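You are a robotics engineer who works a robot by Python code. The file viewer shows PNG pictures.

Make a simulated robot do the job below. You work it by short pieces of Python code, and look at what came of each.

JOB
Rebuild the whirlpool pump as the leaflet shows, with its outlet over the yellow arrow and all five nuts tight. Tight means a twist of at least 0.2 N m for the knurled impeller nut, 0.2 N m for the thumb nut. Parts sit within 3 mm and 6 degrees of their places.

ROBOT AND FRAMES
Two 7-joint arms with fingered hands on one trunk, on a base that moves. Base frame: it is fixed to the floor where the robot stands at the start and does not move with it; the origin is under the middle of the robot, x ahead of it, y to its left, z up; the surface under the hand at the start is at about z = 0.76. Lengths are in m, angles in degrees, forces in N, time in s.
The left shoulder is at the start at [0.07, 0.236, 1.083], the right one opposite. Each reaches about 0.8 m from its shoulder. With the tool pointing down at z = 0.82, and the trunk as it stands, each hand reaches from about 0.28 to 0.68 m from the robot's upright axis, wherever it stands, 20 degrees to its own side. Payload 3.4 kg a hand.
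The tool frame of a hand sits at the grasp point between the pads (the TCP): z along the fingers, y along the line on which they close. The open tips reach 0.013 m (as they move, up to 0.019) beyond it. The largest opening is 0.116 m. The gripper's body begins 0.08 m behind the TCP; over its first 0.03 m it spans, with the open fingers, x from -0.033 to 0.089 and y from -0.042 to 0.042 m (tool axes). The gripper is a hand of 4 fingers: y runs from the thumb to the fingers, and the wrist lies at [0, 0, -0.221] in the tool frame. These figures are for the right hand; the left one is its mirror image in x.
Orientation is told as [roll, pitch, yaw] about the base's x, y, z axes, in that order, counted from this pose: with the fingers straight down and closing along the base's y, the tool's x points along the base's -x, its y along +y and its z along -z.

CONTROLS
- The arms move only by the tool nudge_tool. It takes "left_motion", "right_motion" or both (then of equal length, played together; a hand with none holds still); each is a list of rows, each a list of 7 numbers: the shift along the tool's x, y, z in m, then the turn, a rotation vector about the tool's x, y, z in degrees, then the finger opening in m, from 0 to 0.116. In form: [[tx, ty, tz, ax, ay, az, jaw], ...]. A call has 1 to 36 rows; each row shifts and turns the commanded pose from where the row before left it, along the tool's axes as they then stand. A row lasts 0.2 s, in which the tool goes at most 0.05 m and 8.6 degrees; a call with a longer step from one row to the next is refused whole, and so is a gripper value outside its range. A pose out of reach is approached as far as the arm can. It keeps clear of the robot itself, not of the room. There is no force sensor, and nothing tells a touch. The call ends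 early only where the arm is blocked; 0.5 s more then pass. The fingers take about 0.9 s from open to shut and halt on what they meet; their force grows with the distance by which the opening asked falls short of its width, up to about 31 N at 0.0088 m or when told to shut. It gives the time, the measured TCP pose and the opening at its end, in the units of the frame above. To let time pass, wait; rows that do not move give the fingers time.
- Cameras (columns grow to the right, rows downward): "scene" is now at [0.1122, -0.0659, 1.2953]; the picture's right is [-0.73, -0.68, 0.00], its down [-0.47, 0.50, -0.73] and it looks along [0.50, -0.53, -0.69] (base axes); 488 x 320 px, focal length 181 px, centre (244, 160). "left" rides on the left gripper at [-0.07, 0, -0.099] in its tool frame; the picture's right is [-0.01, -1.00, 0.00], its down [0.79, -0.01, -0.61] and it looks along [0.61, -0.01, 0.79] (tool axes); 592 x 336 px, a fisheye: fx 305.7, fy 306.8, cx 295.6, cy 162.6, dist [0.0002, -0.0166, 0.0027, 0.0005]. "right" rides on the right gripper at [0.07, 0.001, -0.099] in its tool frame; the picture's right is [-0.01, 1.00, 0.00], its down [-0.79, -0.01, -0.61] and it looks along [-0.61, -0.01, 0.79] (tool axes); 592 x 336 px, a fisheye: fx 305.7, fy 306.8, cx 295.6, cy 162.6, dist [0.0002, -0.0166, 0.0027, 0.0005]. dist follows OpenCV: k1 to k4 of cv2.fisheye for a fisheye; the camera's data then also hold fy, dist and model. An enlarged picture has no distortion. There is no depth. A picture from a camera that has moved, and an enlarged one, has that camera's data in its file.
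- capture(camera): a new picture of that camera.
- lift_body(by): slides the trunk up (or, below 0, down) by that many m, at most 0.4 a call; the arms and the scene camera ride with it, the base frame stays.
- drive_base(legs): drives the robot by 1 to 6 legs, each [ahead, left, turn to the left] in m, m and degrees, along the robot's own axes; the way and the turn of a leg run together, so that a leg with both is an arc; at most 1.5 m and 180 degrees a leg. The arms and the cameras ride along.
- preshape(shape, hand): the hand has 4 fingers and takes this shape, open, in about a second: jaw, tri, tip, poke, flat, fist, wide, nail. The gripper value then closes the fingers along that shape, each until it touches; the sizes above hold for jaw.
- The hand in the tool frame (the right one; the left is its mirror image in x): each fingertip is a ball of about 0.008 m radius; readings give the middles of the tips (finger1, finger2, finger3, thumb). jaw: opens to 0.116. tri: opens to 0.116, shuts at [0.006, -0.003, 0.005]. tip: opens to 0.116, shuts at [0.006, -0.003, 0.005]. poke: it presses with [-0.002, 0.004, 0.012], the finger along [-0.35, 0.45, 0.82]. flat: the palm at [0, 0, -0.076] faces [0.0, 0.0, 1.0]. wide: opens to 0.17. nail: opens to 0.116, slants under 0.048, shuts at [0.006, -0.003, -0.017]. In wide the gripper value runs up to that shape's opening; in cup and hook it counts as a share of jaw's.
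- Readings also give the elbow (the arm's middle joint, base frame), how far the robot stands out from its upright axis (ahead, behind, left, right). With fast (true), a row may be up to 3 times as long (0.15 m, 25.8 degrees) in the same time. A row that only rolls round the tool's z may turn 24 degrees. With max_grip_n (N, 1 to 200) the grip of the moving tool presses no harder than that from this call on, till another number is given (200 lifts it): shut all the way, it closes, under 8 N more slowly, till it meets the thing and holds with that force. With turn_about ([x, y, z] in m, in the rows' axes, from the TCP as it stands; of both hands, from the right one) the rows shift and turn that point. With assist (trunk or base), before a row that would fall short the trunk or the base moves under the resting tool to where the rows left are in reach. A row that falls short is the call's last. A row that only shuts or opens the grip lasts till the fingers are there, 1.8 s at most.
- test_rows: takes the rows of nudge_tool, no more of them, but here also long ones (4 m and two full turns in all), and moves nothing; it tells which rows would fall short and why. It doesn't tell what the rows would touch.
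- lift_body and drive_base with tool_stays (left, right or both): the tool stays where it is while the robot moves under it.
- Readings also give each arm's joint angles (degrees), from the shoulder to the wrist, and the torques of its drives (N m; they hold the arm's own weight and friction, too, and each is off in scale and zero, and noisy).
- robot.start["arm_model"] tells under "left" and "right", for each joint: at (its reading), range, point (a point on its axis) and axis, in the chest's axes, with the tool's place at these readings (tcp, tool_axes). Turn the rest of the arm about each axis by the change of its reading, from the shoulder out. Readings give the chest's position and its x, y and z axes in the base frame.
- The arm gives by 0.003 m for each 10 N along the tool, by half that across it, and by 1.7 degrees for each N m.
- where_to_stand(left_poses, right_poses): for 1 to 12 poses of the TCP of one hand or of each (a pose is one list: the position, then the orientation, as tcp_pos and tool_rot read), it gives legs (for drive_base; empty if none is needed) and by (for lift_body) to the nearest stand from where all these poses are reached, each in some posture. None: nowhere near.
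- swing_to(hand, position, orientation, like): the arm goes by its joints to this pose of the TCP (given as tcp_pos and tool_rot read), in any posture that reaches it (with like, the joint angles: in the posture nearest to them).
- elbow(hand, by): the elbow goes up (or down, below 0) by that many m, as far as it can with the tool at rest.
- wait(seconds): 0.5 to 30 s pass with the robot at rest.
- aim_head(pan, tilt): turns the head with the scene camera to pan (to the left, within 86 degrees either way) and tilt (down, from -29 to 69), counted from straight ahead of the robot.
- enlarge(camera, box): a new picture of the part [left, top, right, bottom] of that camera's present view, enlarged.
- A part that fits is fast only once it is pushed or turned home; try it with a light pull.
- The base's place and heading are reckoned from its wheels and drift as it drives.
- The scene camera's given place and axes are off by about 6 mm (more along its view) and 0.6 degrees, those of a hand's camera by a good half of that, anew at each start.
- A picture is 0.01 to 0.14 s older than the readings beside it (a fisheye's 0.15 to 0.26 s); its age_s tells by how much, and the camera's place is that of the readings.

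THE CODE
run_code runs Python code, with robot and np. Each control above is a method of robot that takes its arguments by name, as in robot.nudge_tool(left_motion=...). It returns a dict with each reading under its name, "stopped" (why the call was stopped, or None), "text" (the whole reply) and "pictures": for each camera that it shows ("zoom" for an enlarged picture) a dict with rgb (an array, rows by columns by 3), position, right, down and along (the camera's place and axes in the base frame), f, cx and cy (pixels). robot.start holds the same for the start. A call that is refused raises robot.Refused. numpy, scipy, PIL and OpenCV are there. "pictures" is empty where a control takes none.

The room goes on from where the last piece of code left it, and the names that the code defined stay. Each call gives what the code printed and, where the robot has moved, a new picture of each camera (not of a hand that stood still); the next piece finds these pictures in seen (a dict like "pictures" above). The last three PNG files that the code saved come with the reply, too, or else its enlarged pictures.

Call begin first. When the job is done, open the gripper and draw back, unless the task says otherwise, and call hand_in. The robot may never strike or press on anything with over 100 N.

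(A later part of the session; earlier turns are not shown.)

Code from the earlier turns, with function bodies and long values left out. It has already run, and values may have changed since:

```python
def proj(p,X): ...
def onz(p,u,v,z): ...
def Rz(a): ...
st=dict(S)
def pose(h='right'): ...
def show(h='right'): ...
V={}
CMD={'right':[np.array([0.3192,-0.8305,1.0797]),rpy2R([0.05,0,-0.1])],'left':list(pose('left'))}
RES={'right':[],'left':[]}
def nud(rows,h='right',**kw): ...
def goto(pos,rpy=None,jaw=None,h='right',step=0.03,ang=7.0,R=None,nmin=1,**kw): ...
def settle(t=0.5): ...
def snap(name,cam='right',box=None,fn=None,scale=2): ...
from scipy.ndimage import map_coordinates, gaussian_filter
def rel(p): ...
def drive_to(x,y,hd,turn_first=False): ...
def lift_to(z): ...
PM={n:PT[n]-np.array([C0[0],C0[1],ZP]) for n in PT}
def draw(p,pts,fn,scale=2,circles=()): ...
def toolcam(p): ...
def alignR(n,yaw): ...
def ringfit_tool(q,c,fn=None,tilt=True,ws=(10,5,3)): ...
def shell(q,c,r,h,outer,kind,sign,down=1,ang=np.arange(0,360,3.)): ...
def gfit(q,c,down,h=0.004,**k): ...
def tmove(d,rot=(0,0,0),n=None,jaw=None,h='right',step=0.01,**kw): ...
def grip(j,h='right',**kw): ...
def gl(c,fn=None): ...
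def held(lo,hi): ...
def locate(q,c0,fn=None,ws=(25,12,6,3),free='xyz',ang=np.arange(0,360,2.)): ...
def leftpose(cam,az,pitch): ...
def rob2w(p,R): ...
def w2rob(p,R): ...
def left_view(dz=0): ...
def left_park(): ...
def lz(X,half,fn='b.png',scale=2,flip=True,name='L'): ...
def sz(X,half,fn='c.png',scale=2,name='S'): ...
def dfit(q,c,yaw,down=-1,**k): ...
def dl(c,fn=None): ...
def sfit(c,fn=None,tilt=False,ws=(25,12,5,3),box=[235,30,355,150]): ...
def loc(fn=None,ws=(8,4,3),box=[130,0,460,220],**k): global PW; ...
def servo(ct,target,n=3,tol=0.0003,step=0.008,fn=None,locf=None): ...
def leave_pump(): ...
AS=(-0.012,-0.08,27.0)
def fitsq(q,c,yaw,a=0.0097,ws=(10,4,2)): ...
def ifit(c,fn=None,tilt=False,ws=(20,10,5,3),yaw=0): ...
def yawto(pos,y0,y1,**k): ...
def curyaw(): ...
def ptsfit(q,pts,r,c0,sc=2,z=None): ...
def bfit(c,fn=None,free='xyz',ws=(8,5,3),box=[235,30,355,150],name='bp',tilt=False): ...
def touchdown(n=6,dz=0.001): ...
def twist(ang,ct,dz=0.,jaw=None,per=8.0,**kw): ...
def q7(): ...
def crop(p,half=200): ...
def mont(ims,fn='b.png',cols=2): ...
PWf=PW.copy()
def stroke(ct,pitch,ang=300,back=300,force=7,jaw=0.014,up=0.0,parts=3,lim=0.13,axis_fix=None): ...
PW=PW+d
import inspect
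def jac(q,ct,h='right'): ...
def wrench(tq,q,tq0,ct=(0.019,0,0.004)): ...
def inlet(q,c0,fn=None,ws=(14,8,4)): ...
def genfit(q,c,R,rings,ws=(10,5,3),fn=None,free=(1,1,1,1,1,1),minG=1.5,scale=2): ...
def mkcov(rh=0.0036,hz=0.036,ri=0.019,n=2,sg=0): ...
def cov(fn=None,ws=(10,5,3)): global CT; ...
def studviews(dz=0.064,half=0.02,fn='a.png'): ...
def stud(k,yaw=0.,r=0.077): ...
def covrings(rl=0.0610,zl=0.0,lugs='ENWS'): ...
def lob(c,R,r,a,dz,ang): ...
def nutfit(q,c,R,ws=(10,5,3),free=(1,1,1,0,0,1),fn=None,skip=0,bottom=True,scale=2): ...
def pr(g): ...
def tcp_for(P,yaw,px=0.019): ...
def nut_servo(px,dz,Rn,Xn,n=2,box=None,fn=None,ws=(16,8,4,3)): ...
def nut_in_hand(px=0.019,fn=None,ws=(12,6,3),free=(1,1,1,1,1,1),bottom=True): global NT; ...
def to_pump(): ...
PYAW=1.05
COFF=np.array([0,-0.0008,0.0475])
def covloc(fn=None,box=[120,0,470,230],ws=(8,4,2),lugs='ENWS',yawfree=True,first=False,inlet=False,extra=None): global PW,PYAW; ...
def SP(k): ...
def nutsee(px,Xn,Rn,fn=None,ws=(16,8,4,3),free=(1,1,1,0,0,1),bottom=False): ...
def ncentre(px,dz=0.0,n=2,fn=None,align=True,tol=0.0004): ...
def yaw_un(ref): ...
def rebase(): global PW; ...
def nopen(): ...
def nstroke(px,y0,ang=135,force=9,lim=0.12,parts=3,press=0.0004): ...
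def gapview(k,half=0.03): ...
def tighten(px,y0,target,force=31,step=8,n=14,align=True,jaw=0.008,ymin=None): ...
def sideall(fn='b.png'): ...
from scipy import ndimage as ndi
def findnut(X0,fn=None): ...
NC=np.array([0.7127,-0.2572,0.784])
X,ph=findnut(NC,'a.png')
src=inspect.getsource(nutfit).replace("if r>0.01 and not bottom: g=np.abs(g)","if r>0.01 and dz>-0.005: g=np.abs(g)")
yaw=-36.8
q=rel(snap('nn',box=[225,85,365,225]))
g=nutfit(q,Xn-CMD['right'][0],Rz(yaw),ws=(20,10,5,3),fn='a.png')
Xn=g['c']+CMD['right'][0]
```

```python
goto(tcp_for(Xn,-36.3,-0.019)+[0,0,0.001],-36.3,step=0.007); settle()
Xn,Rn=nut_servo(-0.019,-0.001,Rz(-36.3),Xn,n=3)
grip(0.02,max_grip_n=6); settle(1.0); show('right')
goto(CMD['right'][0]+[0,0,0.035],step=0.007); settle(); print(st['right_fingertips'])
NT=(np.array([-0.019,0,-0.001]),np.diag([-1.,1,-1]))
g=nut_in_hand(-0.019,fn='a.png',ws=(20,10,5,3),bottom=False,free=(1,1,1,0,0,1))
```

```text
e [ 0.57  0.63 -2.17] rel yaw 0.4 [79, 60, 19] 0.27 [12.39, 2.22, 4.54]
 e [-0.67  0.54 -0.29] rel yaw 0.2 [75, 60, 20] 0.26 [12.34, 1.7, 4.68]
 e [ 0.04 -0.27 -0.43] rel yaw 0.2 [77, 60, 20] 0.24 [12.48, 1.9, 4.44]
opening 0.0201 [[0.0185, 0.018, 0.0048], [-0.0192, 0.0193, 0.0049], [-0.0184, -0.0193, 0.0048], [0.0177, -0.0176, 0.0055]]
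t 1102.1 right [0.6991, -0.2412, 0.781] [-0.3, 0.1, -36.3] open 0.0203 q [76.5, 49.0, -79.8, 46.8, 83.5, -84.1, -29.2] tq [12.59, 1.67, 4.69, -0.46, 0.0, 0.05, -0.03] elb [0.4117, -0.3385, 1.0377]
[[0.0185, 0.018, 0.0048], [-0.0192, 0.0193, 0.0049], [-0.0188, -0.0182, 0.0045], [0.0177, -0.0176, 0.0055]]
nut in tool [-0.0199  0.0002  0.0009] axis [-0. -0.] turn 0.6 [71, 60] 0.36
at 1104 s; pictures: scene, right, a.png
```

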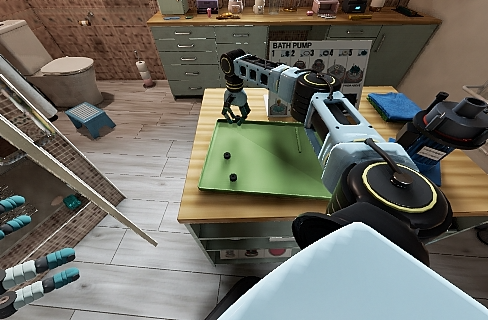

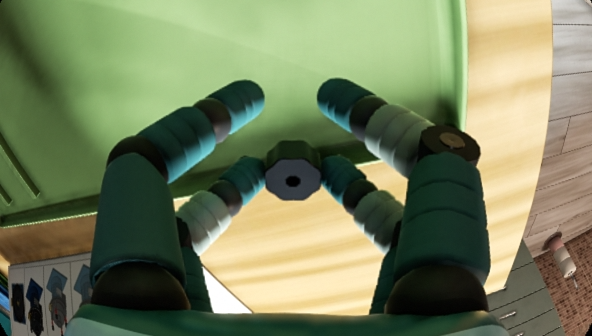

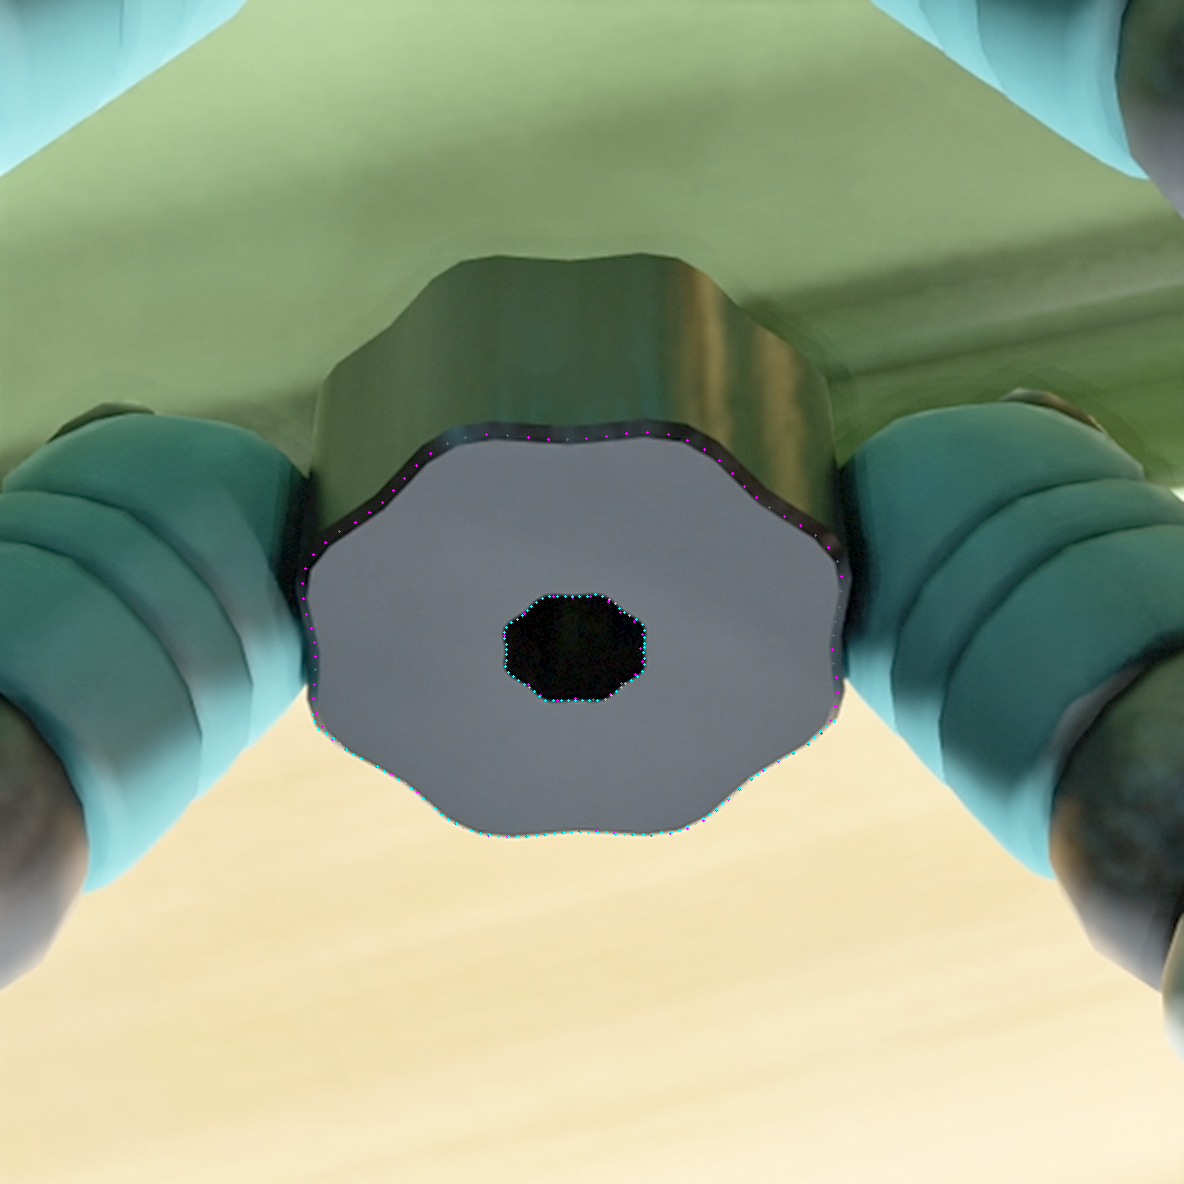

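```python
def holepx(px):
    q=toolcam(snap('nh',box=[235,35,355,155] if px>0 else [235,115,355,235])); a=q['rgb'].astype(float).mean(2); uv=proj(q,[px,0,0])[0]
    yy,xx=np.mgrid[:a.shape[0],:a.shape[1]]; mm=np.hypot(xx-uv[0],yy-uv[1])<85; G=gaussian_filter(a,12); G[~mm]=999; v,u=np.unravel_index(G.argmin(),G.shape)
    hm=mm&(gaussian_filter(a,2)<0.5*G.min()+0.5*np.median(a[mm])); l2,_=ndi.label(hm); ys,xs=np.nonzero(ndi.binary_fill_holes(l2==l2[v,u]))
    c=onz(q,xs.mean()+0.5,ys.mean()+0.5,-0.0005); print('hole',(c*1000).round(1),len(xs)); return c
holepx(-0.019)
to_pump(); holepx(-0.019)
g=covloc('c.png',first=True,lugs='NWS')
goto(tcp_for(SP('W'),0,-0.019)+[0,0,0.07],0,step=0.02)
left_view()
goto(tcp_for(SP('W'),0,-0.019)+[0,0,0.018+0.012],0,step=0.01); settle(); show('right'); c=holepx(-0.019)
p=snap('q2',box=[150,0,440,260]); q=rel(p); c=PW-CMD['right'][0]
draw(q,[SP('W')-CMD['right'][0]],'a.png',2,[(c+COFF,0.0622),(c+COFF+stud('W',PYAW),0.0089),(c,0.0875)])
lz(SP('W')+[0,0,0.006],0.03,'b.png',scale=1.5)
```

```text
hole [-18.6   0.3  -0.5] 3103
base [-0.1391 -0.4647 -3.    ]
t 1128.3 right [0.368, -0.7386, 1.0801] [-0.2, -0.1, -33.3] open 0.0201 q [90.8, 48.6, -79.7, 89.0, 90.1, -100.9, -19.2] tq [11.99, -0.13, 6.29, -0.74, 0.01, -0.01, -0.02] elb [0.1116, -0.9001, 1.2429]
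hole [-18.5   0.3  -0.5] 3181
PW [ 0.3353 -0.8155  0.922 ] yaw 0.82 [43, 43, 25, 131] 0.4
t 1137.6 right [0.2392, -0.8077, 1.0136] [0.2, 0.0, 0.0] open 0.0198 q [78.7, 80.4, -78.3, 121.0, 88.7, -91.3, -52.5] tq [7.22, 1.0, 6.04, -0.92, 0.01, 0.03, -0.02] elb [-0.0234, -0.9729, 1.226]
hole [-18.2   0.2  -0.5] 3172
at 1138 s; pictures: scene, right, left, c.png, a.png, b.png
```

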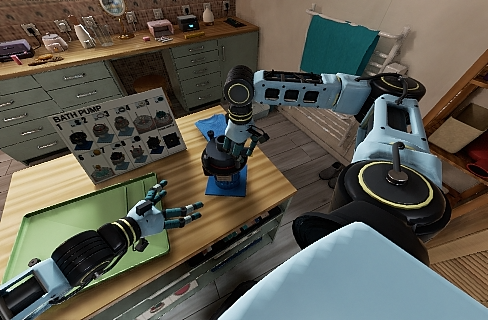

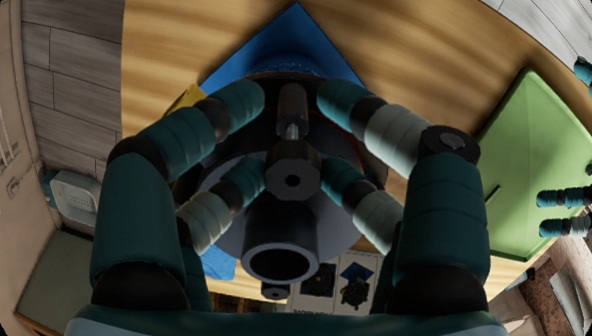

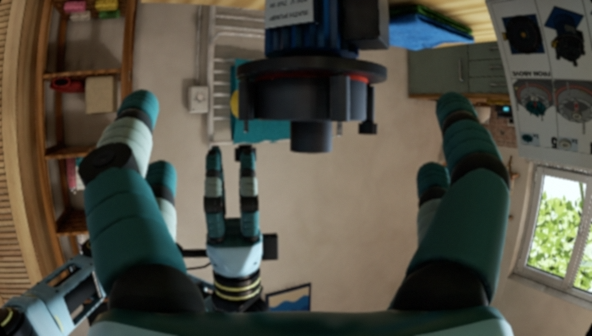

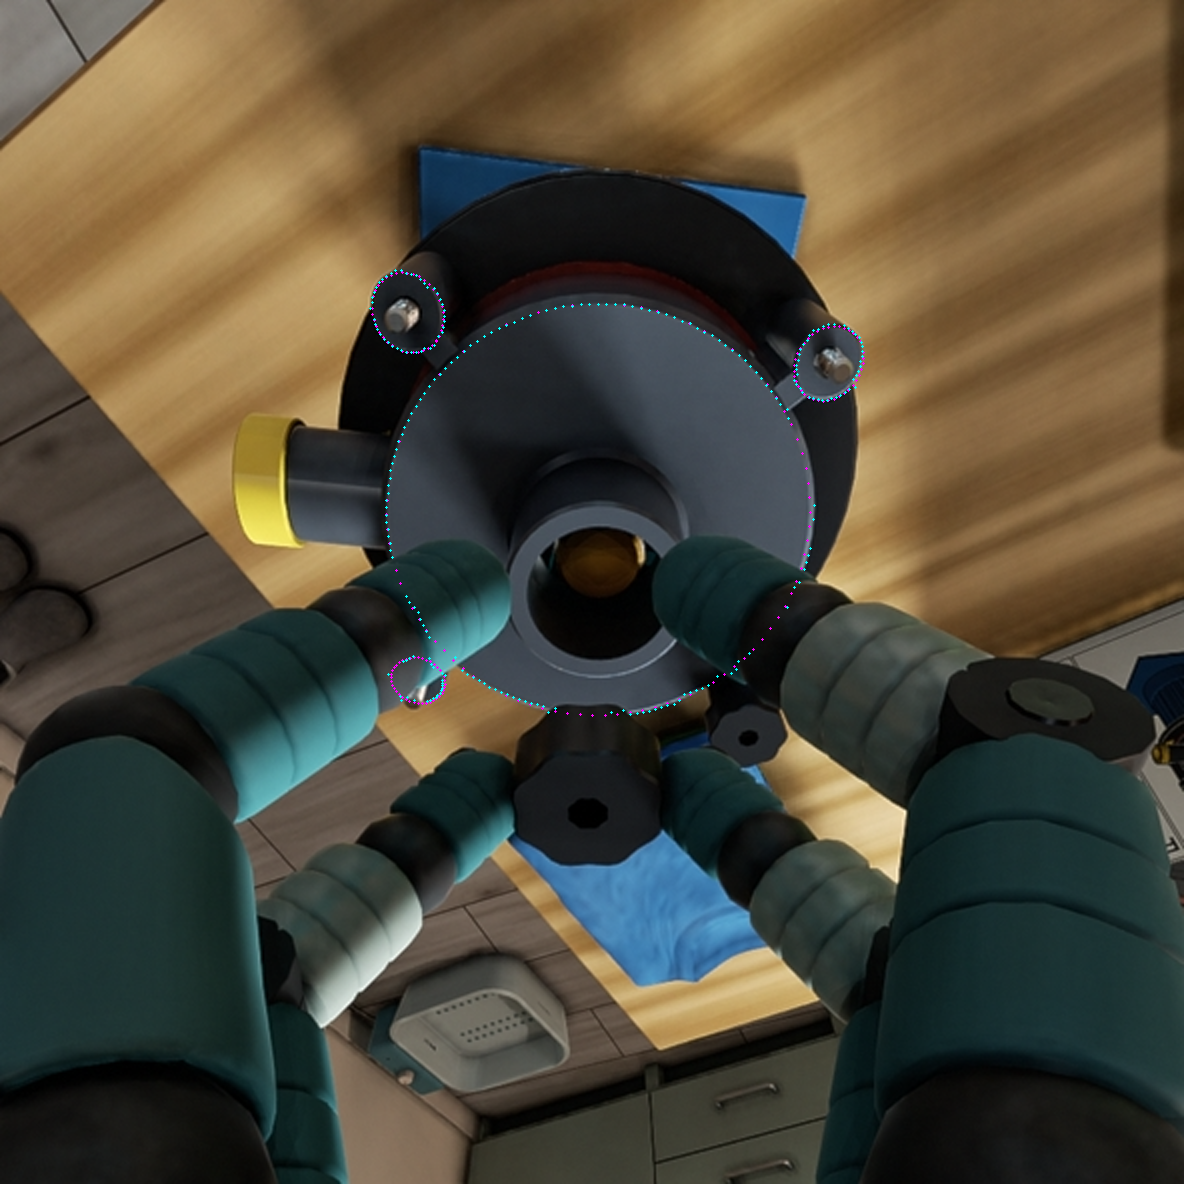

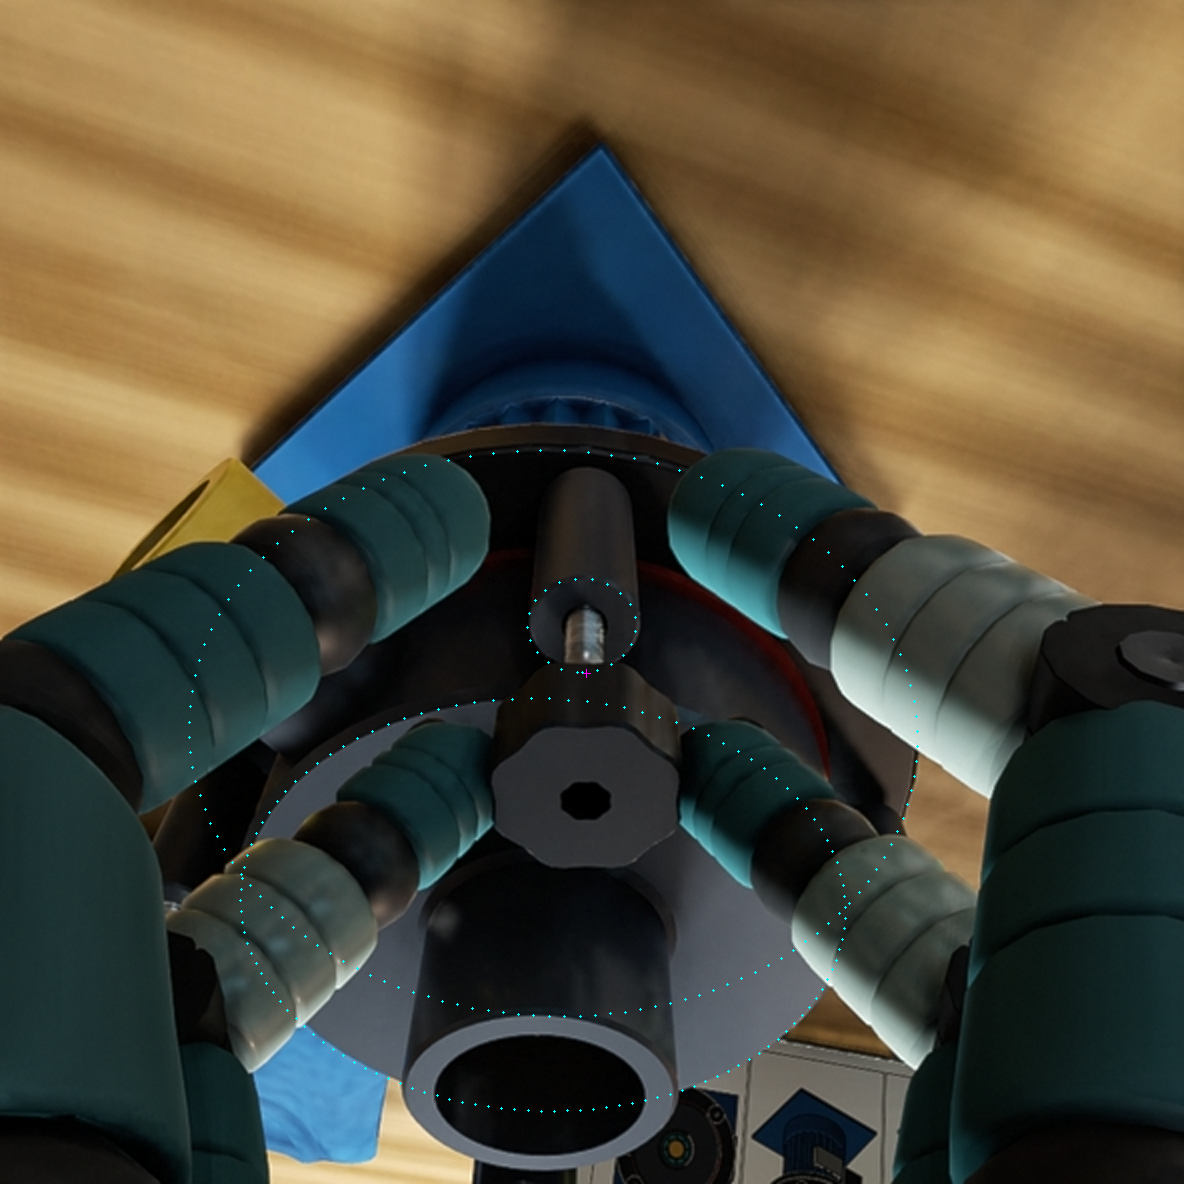

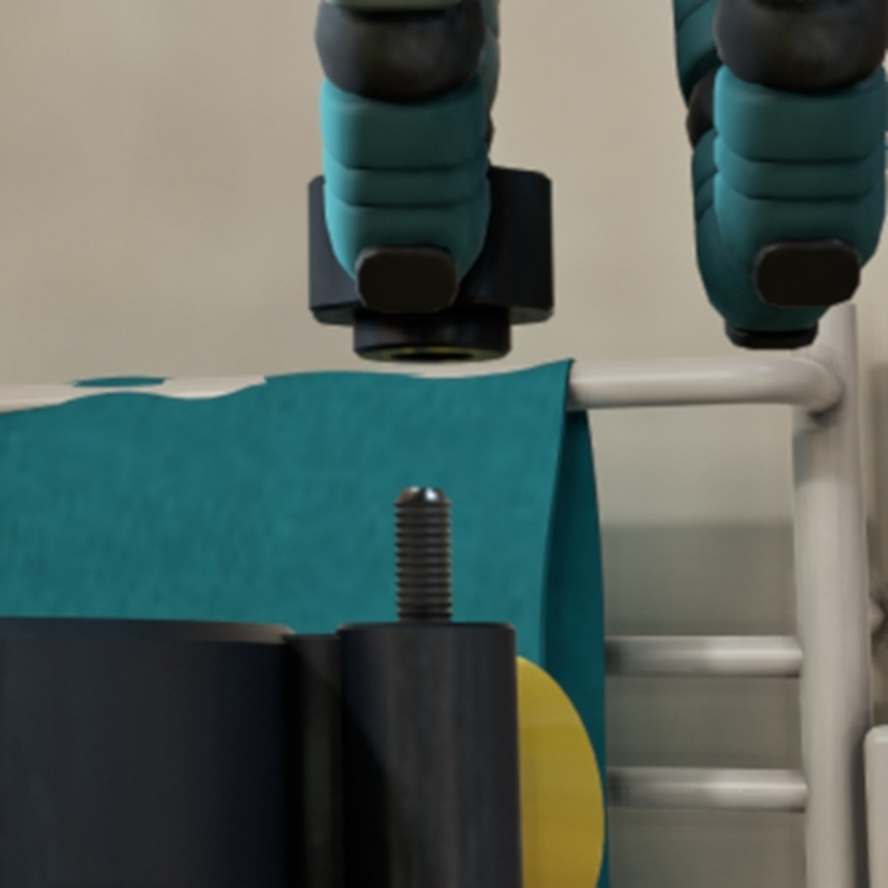

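```python
goto(CMD['right'][0]+[0.0012,0,-0.0115],step=0.005); settle()
ims=[lz(SP('W'),0.03,None)['rgb'][::-1,::-1][96:496,96:496].copy()]
holepx(-0.019); snap('nh',box=[245,90,345,200],fn='a.png',scale=1)
mont(ims,'b.png',1)
```

```text
hole [-18.2   0.2  -0.5] 3175
at 1139 s; pictures: scene, right, a.png, b.png
```

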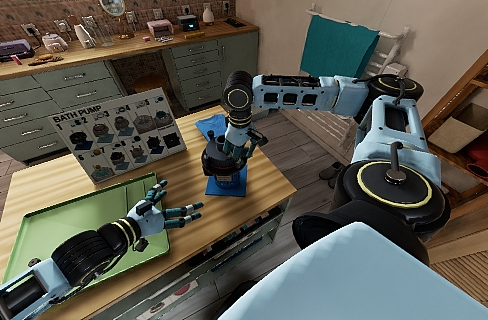

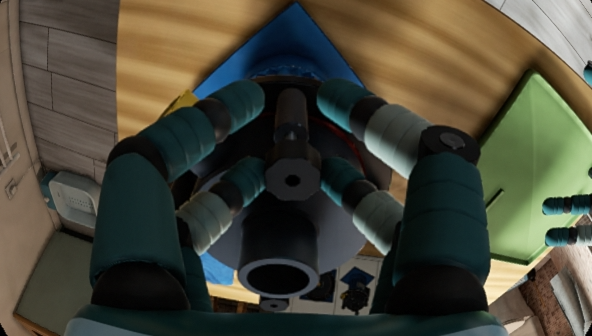

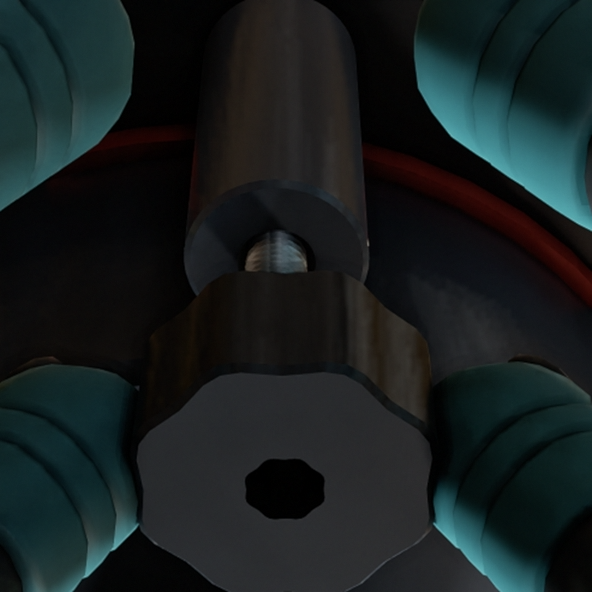

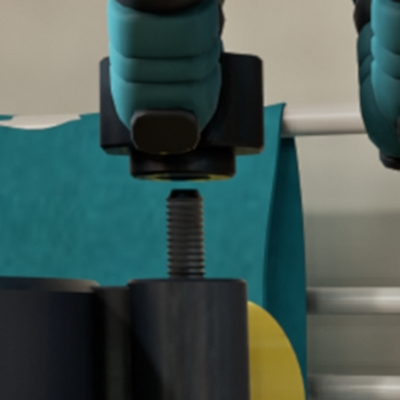

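```python
goto(CMD['right'][0]+[-0.0002,-0.0005,0],nmin=1)
def lower_on(k,steps=(0.004,0.003,0.002,0.0015,0.0012,0.001),view=None):
    ims=[]; tot=0; t0=st['right_joint torques'][0]
    for d in steps:
        goto(CMD['right'][0]-[0,0,d],step=0.002); settle(); tot+=d; tq=st['right_joint torques']; print(round(tot,4),tq,RES['right'][-1].round(4)[:3],st['right_opening'])
        ims.append(view() if view else lz(SP(k),0.03,None)['rgb'][::-1,::-1][96:496,96:496].copy())
        if tq[0]<t0-1.1 or np.hypot(tq[4],tq[5])>0.7: break
    mont(ims,'b.png',3)
lower_on('W')
```

```text
0.004 [7.4, 2.25, 6.08, -0.7, -0.02, -0.02, -0.03] [-0.0004 -0.0007 -0.0008] 0.0196
0.007 [7.41, 1.74, 6.19, -0.62, 0.0, 0.04, -0.03] [-0.0005 -0.0011  0.0006] 0.0195
0.009 [7.42, 1.75, 5.86, -0.28, 0.13, -0.04, -0.02] [ 0.0009 -0.0024 -0.0009] 0.0204
0.0105 [7.08, 1.99, 5.85, -0.24, 0.27, -0.11, -0.05] [-0.0011 -0.0004  0.0001] 0.02
0.0117 [6.84, 1.38, 5.51, -0.02, 0.64, -0.13, -0.06] [-0.0001 -0.0017 -0.0011] 0.0195
0.0127 [6.43, 1.24, 5.42, 0.17, 0.64, 0.05, -0.07] [-0.0003 -0.0018  0.001 ] 0.0199
at 1147 s; pictures: scene, right, b.png
```

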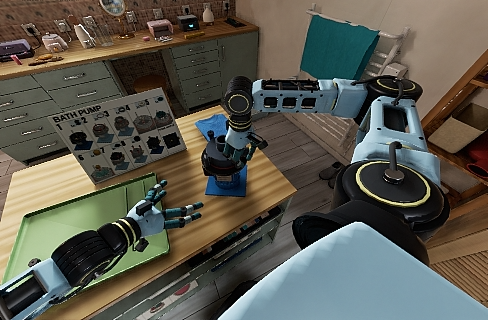

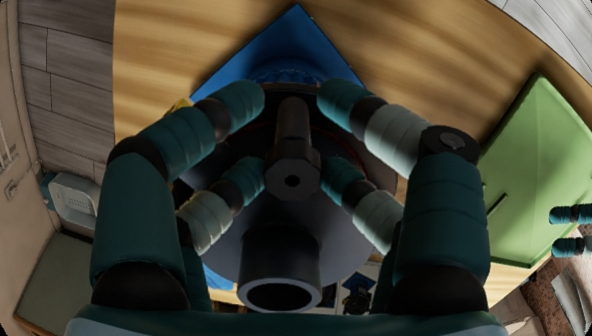

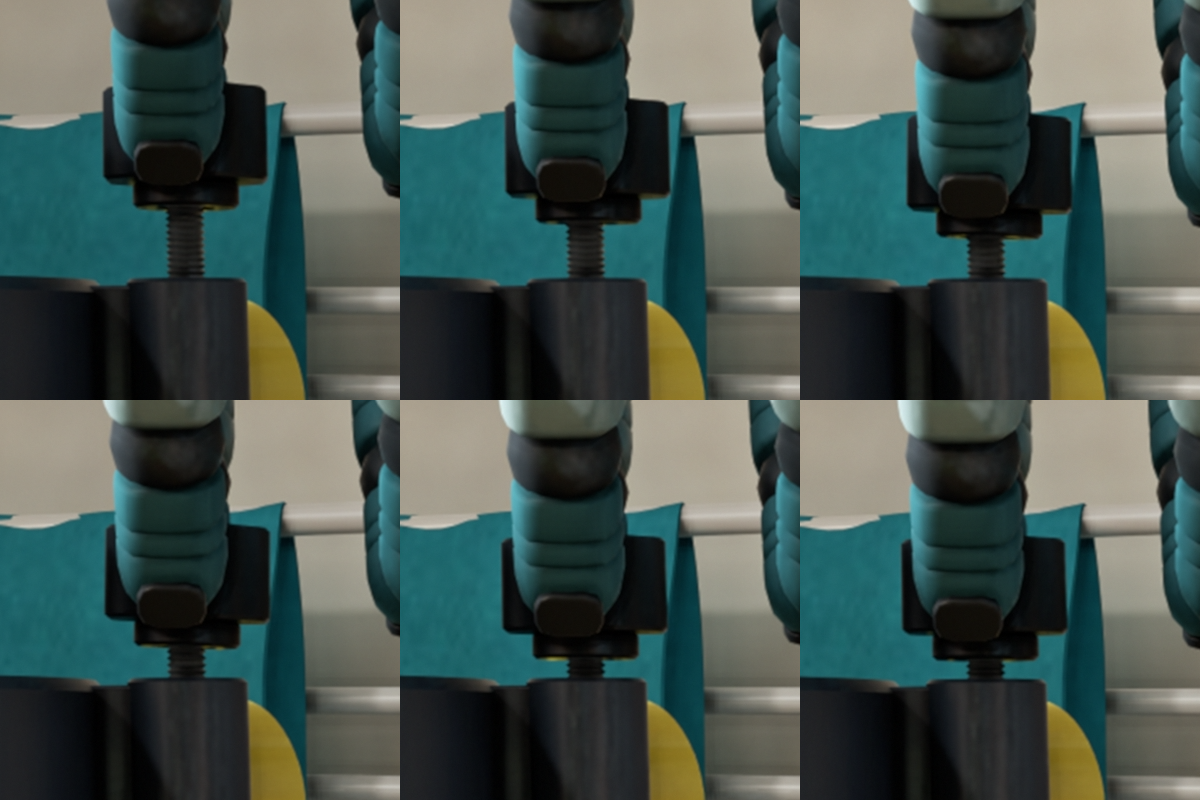

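```python
NS={'X':CMD['right'][0]+CMD['right'][1]@[-0.0185,0,0],'R':Rz(0)}
nopen()
ph=ncentre(-0.019,fn='c.png',n=2)
twist(-60,[-0.019,0]); settle(); print(curyaw(),q7())
ph=ncentre(-0.019,fn='a.png',n=1)
lz(SP('W')+[0.03,0,0.01],0.06,'b.png',scale=1)
```

```text
e [-0.6 -0.3  1.2] ph -2.1 [76, 60] 0.42
   e [-0.2  0.5  0. ] ph -2.2 [76, 60] 0.3
   e [ 0.  -0.1 -0.1] ph -2.2 [75, 60] 0.37
60.00000000000002 -115.8
   e [-0.4  0.5 -0.4] ph -16.5 [78, 60] 0.5
   e [-0.2 -0.1  0.8] ph -16.8 [78, 60] 0.49
at 1155 s; pictures: scene, right, c.png, a.png, b.png
```

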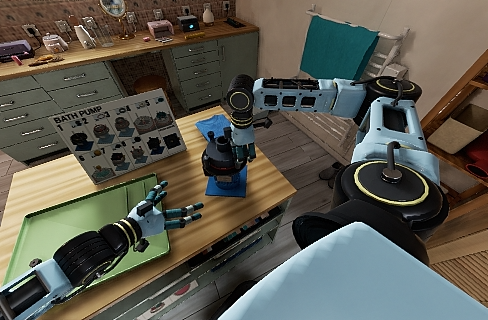

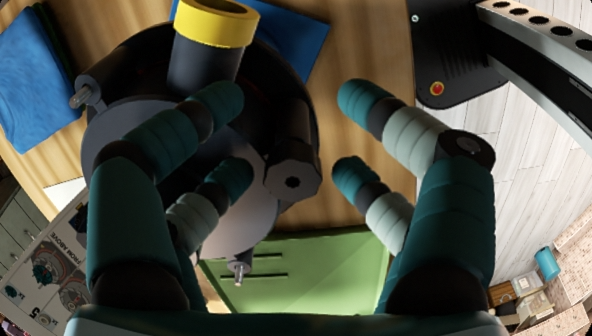

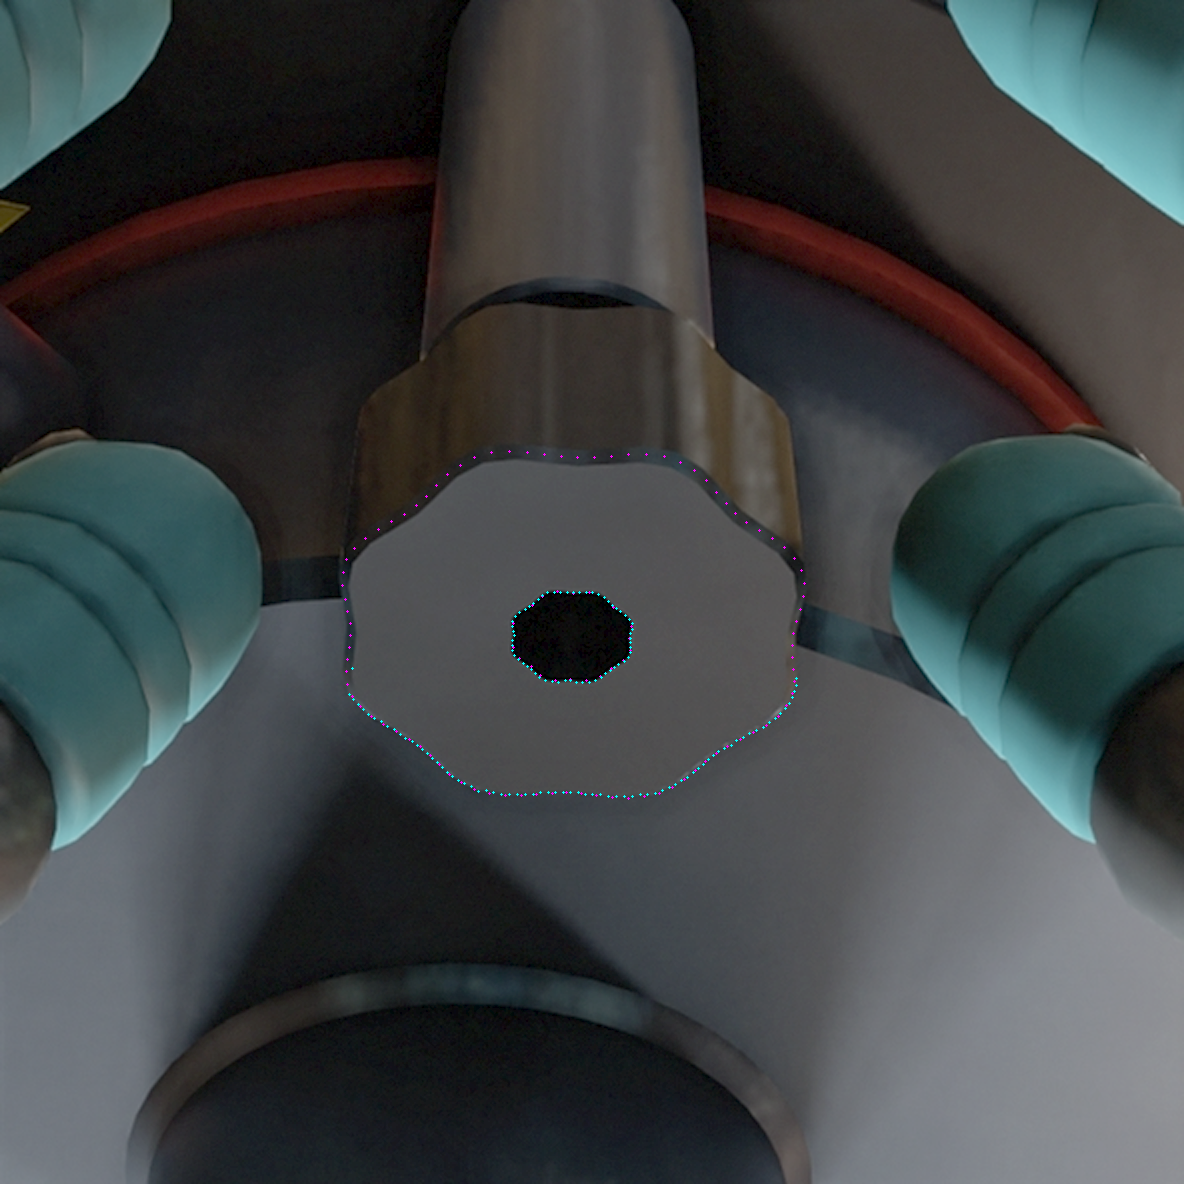

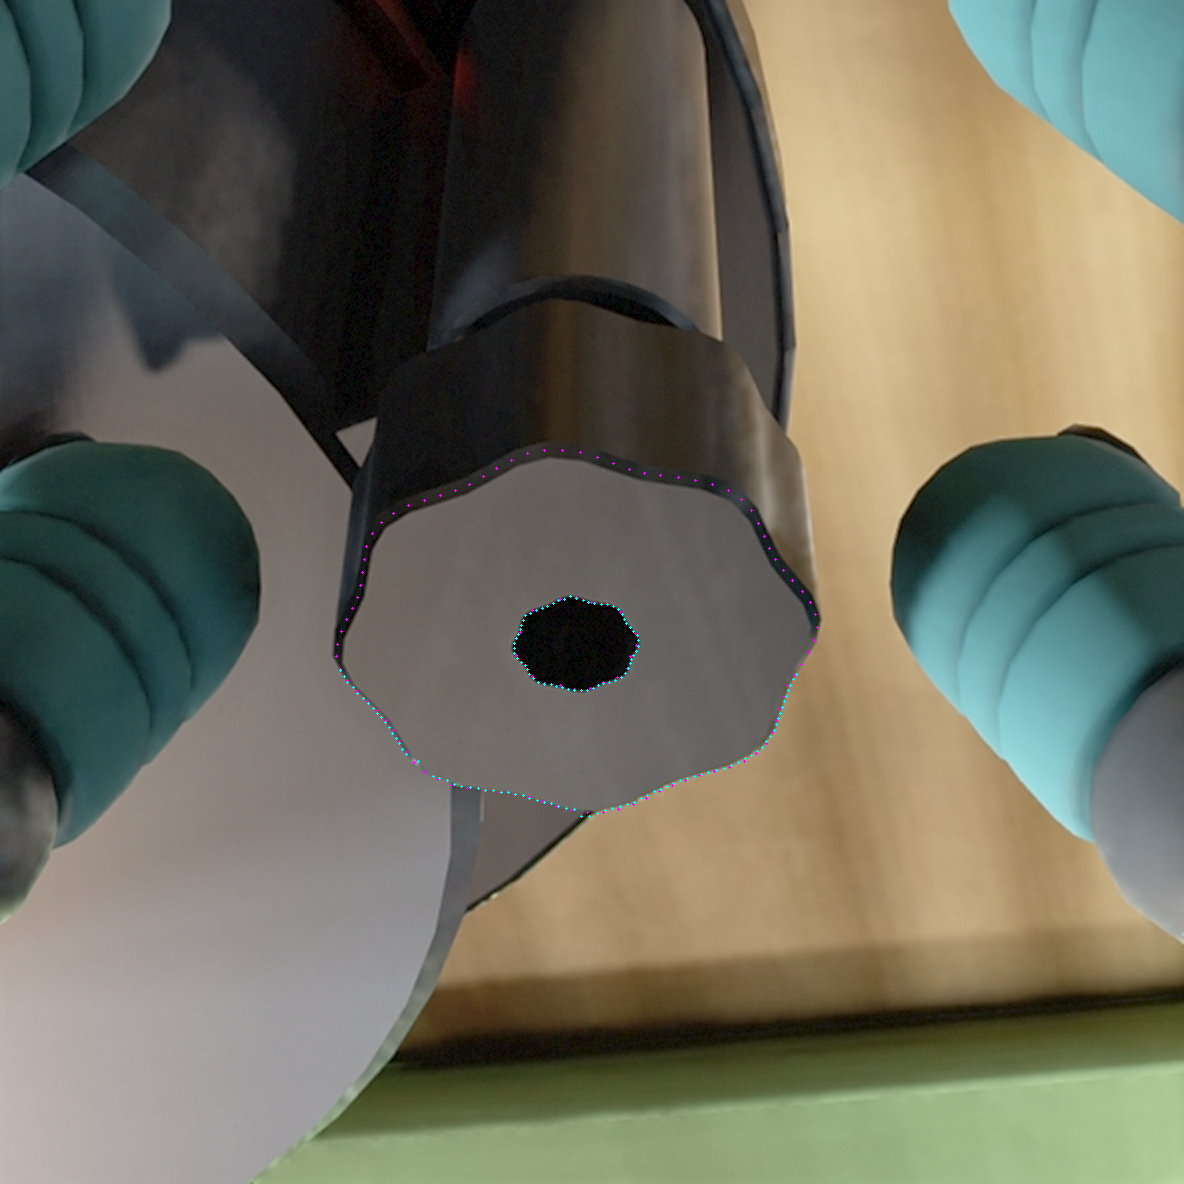

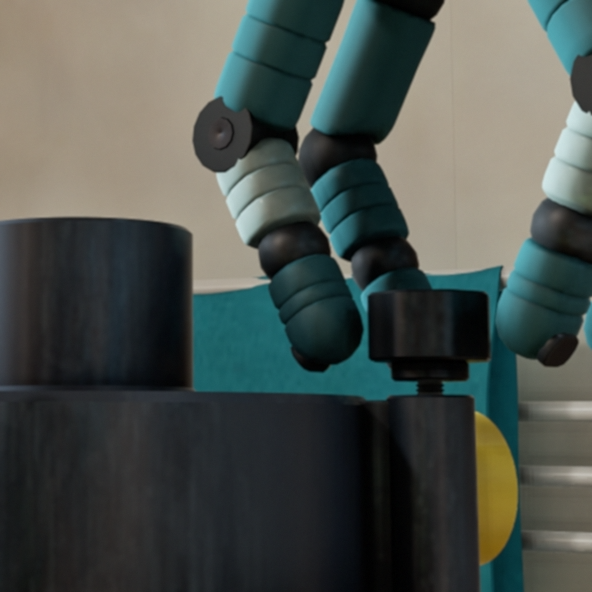

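```python
def gapview(k,half=0.03): return lz(SP(k)-[0,0,0.003],half,None)['rgb'][::-1,::-1][170:400,96:496].copy()
ims=[]
for i in range(9):
    s=nstroke(-0.019,61); settle(); ims.append(gapview('W'))
    if s: break
mont(ims,'b.png',3); print(st['chest position'],st['right_joint angles'])
```

```text
e [-0.3  0.   0.6] ph -17.6 [79, 60] 0.47
stroke 135.0 [[0.21, 0.08, 0.0], [0.9, 0.45, -0.02], [0.39, 0.87, -0.01]] 
   e [-0.2 -0.2  0.6] ph -13.0 [78, 60] 0.5
stroke 135.0 [[0.32, 0.06, 0.05], [0.81, 0.62, -0.04], [0.48, 1.43, -0.06]] STOP
[-0.1368, -0.4653, 1.2477] [64.8, 74.2, -68.9, 118.3, 82.6, -90.3, 24.1]
at 1179 s; pictures: scene, right, b.png
```

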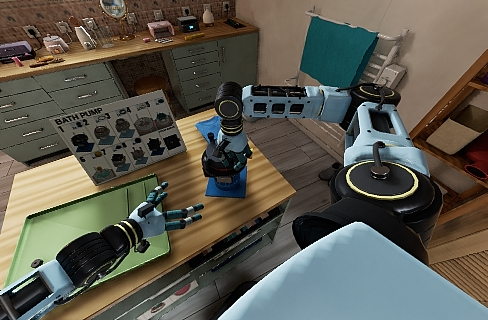

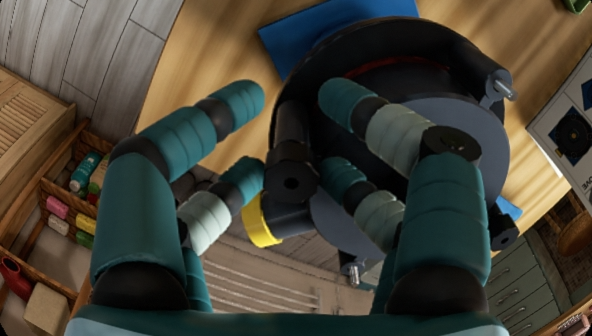

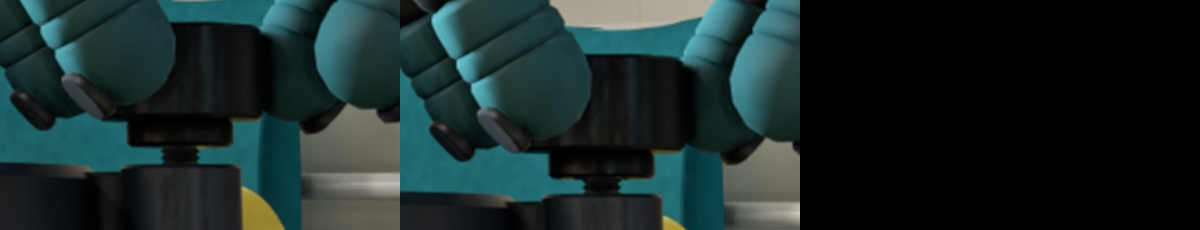

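```python
src_ns='''
def nstroke(px,y0,ang=135,force=9,lim=0.14,parts=3,press=0.0003,side=2.2):
    nopen()
    back=y0-yaw_un(y0-60)
    if abs(back)>0.5: twist(-back,[px,0]); settle()
    ph=ncentre(px,n=1,tol=0.0006)
    nud([[0,0,0,0,0,0,0.02]],max_grip_n=force); settle(0.8)
    goto(CMD['right'][0]-[0,0,press]); done=0; log=[]; stop=False
    for i in range(parts):
        r=twist(ang/parts,[px,0],dz=0.001*ang/parts/360); done+=ang/parts; tq=st['right_joint torques']
        w=wrench(tq,st['right_joint angles'],np.r_[tq[:4],0,0,0],(px,0,0.004)); M=tq[6]-px*np.sign(1)*0
        log.append(tq[4:])
        if abs(tq[6])>lim+0.05*np.hypot(tq[4],tq[5]) or r.get('stopped') or np.hypot(tq[4],tq[5])>side: stop=True; break
    NS['R']=Rz(-done+8)@NS['R']; NS['X']=NS['X']-[0,0,0.001*done/360]
    print('stroke',done,log,'STOP' if stop else ''); return stop
'''
exec(src_ns)
PWv=np.array([0.335,-0.8155,0.922])
def gapview(k,half=0.03): return lz(PWv+stud(k,1.0)+[0,0,0.058],half,None)['rgb'][::-1,::-1][170:400,96:496].copy()
ims=[]
for i in range(6):
    s=nstroke(-0.019,61); settle(); ims.append(gapview('W'))
    if s: break
mont(ims,'b.png',3); print(st['chest position'],st['right_joint angles'])
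```

```text
e [-1.4 -0.6  0.5] ph -11.4 [76, 60] 0.49
   e [-0.3 -0.3  0.4] ph -11.4 [76, 60] 0.48
stroke 135.0 [[0.42, -0.02, -0.05], [0.89, 0.49, -0.03], [0.6, 1.18, -0.03]] 
   e [-0.8 -1.  -0.3] ph -9.7 [78, 60] 0.48
   e [-0.4  0.   0.6] ph -9.7 [80, 60] 0.52
stroke 135.0 [[0.26, -0.04, 0.01], [0.74, 0.62, -0.03], [0.54, 1.03, -0.05]] 
   e [-1.2 -0.5 -0. ] ph -8.2 [79, 60] 0.49
   e [-0.1 -0.1 -0.2] ph -8.1 [76, 60] 0.49
stroke 135.0 [[0.47, -0.08, -0.09], [0.72, 0.16, 0.02], [0.44, 1.02, -0.02]] 
   e [-0.9 -0.6  0.1] ph -6.5 [78, 60] 0.5
   e [ 1.   0.2 -0.3] ph -6.5 [80, 60] 0.49
stroke 135.0 [[0.47, -0.02, -0.06], [0.76, 0.33, 0.01], [0.54, 0.75, -0.01]] 
   e [-0.4 -0.4 -0. ] ph -5.9 [79, 60] 0.5
stroke 135.0 [[0.41, -0.09, 0.04], [1.01, 0.32, -0.03], [0.83, 1.29, -0.06]] 
   e [-1.6 -1.6 -0.1] ph -8.2 [79, 60] 0.48
   e [0.1 0.6 0.3] ph -7.8 [75, 60] 0.49
stroke 135.0 [[0.18, 0.04, -0.06], [0.56, 0.23, -0.02], [0.32, 0.46, 0.03]] 
[-0.1377, -0.4643, 1.2584] [49.9, 72.2, -54.8, 118.3, 78.1, -92.3, 23.6]
at 1274 s; pictures: scene, b.png
```

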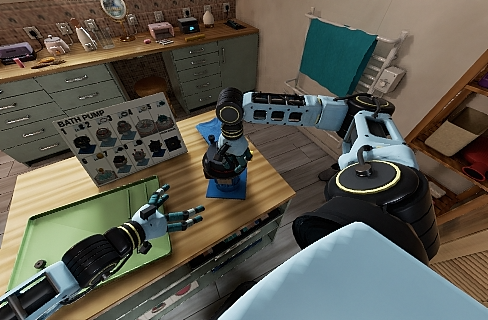

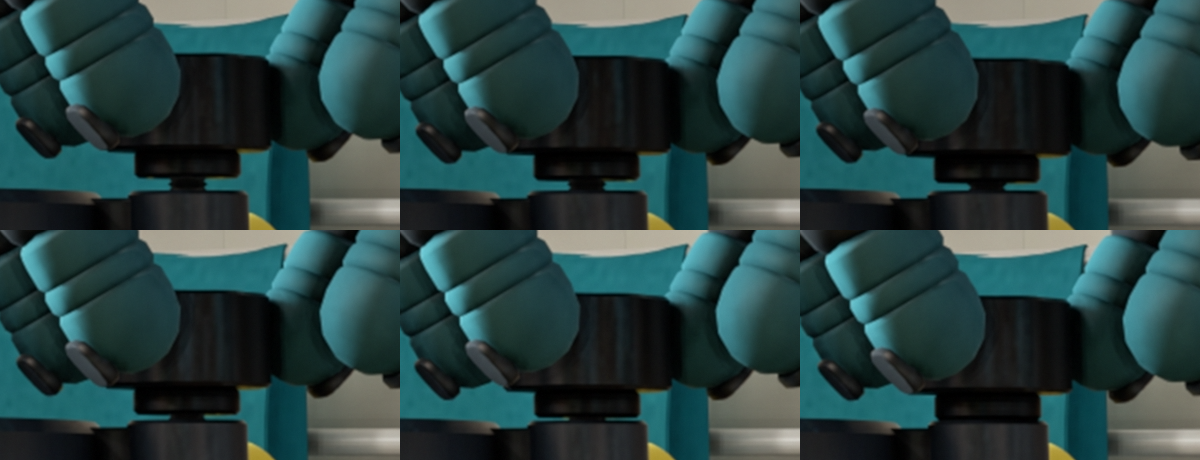

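```python
s=nstroke(-0.019,61,parts=5); settle(); ims=[gapview('W')]
h=tighten(-0.019,45,0.07,force=18,step=12,n=9)
ims.append(gapview('W')); ims.append(gapview('E')); mont(ims,'b.png',3)
```

```text
e [-0.5  0.  -0.2] ph -6.3 [80, 60] 0.45
stroke 135.0 [[-0.15, -0.09, 0.04], [0.0, 0.0, -0.01], [0.28, -0.01, -0.04], [0.59, 0.07, -0.01], [0.49, 0.46, 0.01]] 
   e [-0.1  0.6 -1.1] ph 9.9 [76, 60] 0.44
   e [ 0.2  0.2 -0.2] ph 10.2 [74, 60] 0.28
   e [-0.8 -0.2 -0.3] ph 0.6 [78, 60] 0.46
   e [ 0.2 -0.   0.6] ph 0.4 [78, 60] 0.39
  0 J7 -0.01 M 0.03 F [ 0.2  2.3 -0.6] nut turned 9.7 in tool [-19.2   0.1  -1.5] 0.32
  1 J7 -0.04 M -0.01 F [1.  1.3 0. ] nut turned 20.8 in tool [-19.7  -0.1  -1.3] 0.43
  2 J7 -0.08 M -0.06 F [ 1.8  1.1 -0.2] nut turned 31.7 in tool [-20.    0.   -1.1] 0.59
  3 J7 -0.03 M -0.01 F [ 3.6  1.1 -0.5] nut turned 43.9 in tool [-19.6   0.   -1.7] 0.5
  4 J7 -0.01 M 0.0 F [3.5 0.6 0.5] nut turned 56.0 in tool [-19.6   0.1  -1.8] 0.47
  5 J7 -0.02 M -0.03 F [ 2.8 -0.6 -0.6] nut turned 67.9 in tool [-19.7   0.3  -1.7] 0.59
  6 J7 -0.01 M -0.02 F [ 3.8 -0.7 -0.6] nut turned 79.1 in tool [-19.9   0.3  -1.5] 0.54
  7 J7 0.01 M -0.0 F [ 4.5 -0.5 -0.7] nut turned 91.5 in tool [-19.7   0.2  -1.9] 0.61
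  8 J7 0.04 M 0.0 F [ 5.  -1.9 -0.5] nut turned 103.1 in tool [-20.4   0.2  -1.3] 0.56
at 1325 s; pictures: scene, right, b.png
```

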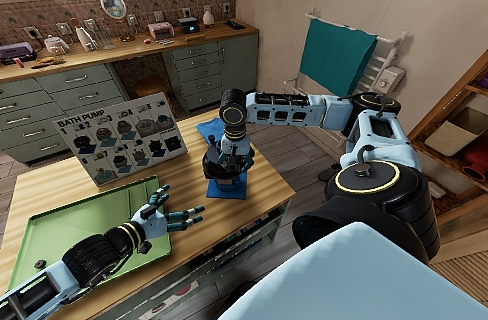

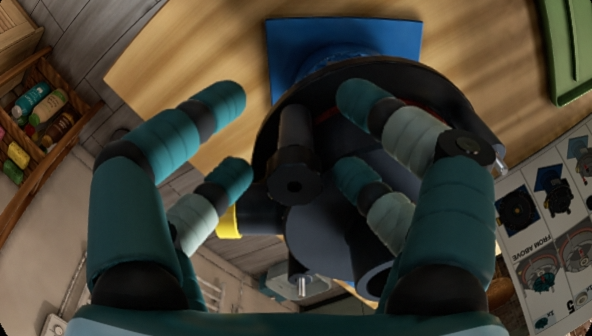

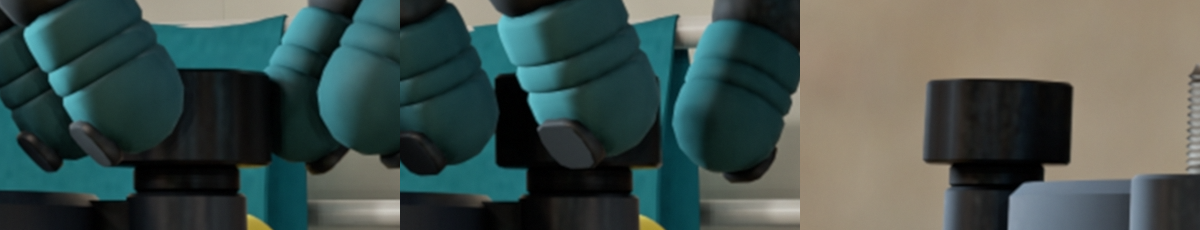

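```python
goto(CMD['right'][0]+[0,0,0.06],step=0.012); settle()
def sideall(fn='b.png'):
    ims=[lz(PWv+PM[k]*[1,1,0]+[0,0,0.035],0.04,None,name='L'+k)['rgb'][::-1,::-1].copy() for k in 'ENW']
    mont(ims+[lz(PWv+[0,0,0.035],0.1,None)['rgb'][::-1,::-1].copy()],fn,2)
sideall(); show('left'); print(np.array(V['LW']['position'])-PWv)
```

```text
t 1327.1 left [0.2715, -0.5882, 0.9775] [0.0, 61.8, 101.1] open 0.1159 q [70.9, 34.9, -101.2, 111.5, -130.9, 14.8, 109.2] tq [11.32, -0.16, 5.76, 2.53, -0.02, -0.75, -0.02] elb [0.1721, -0.1054, 1.1672]
[-0.0864  0.3465  0.0402]
at 1327 s; pictures: scene, right, b.png
```

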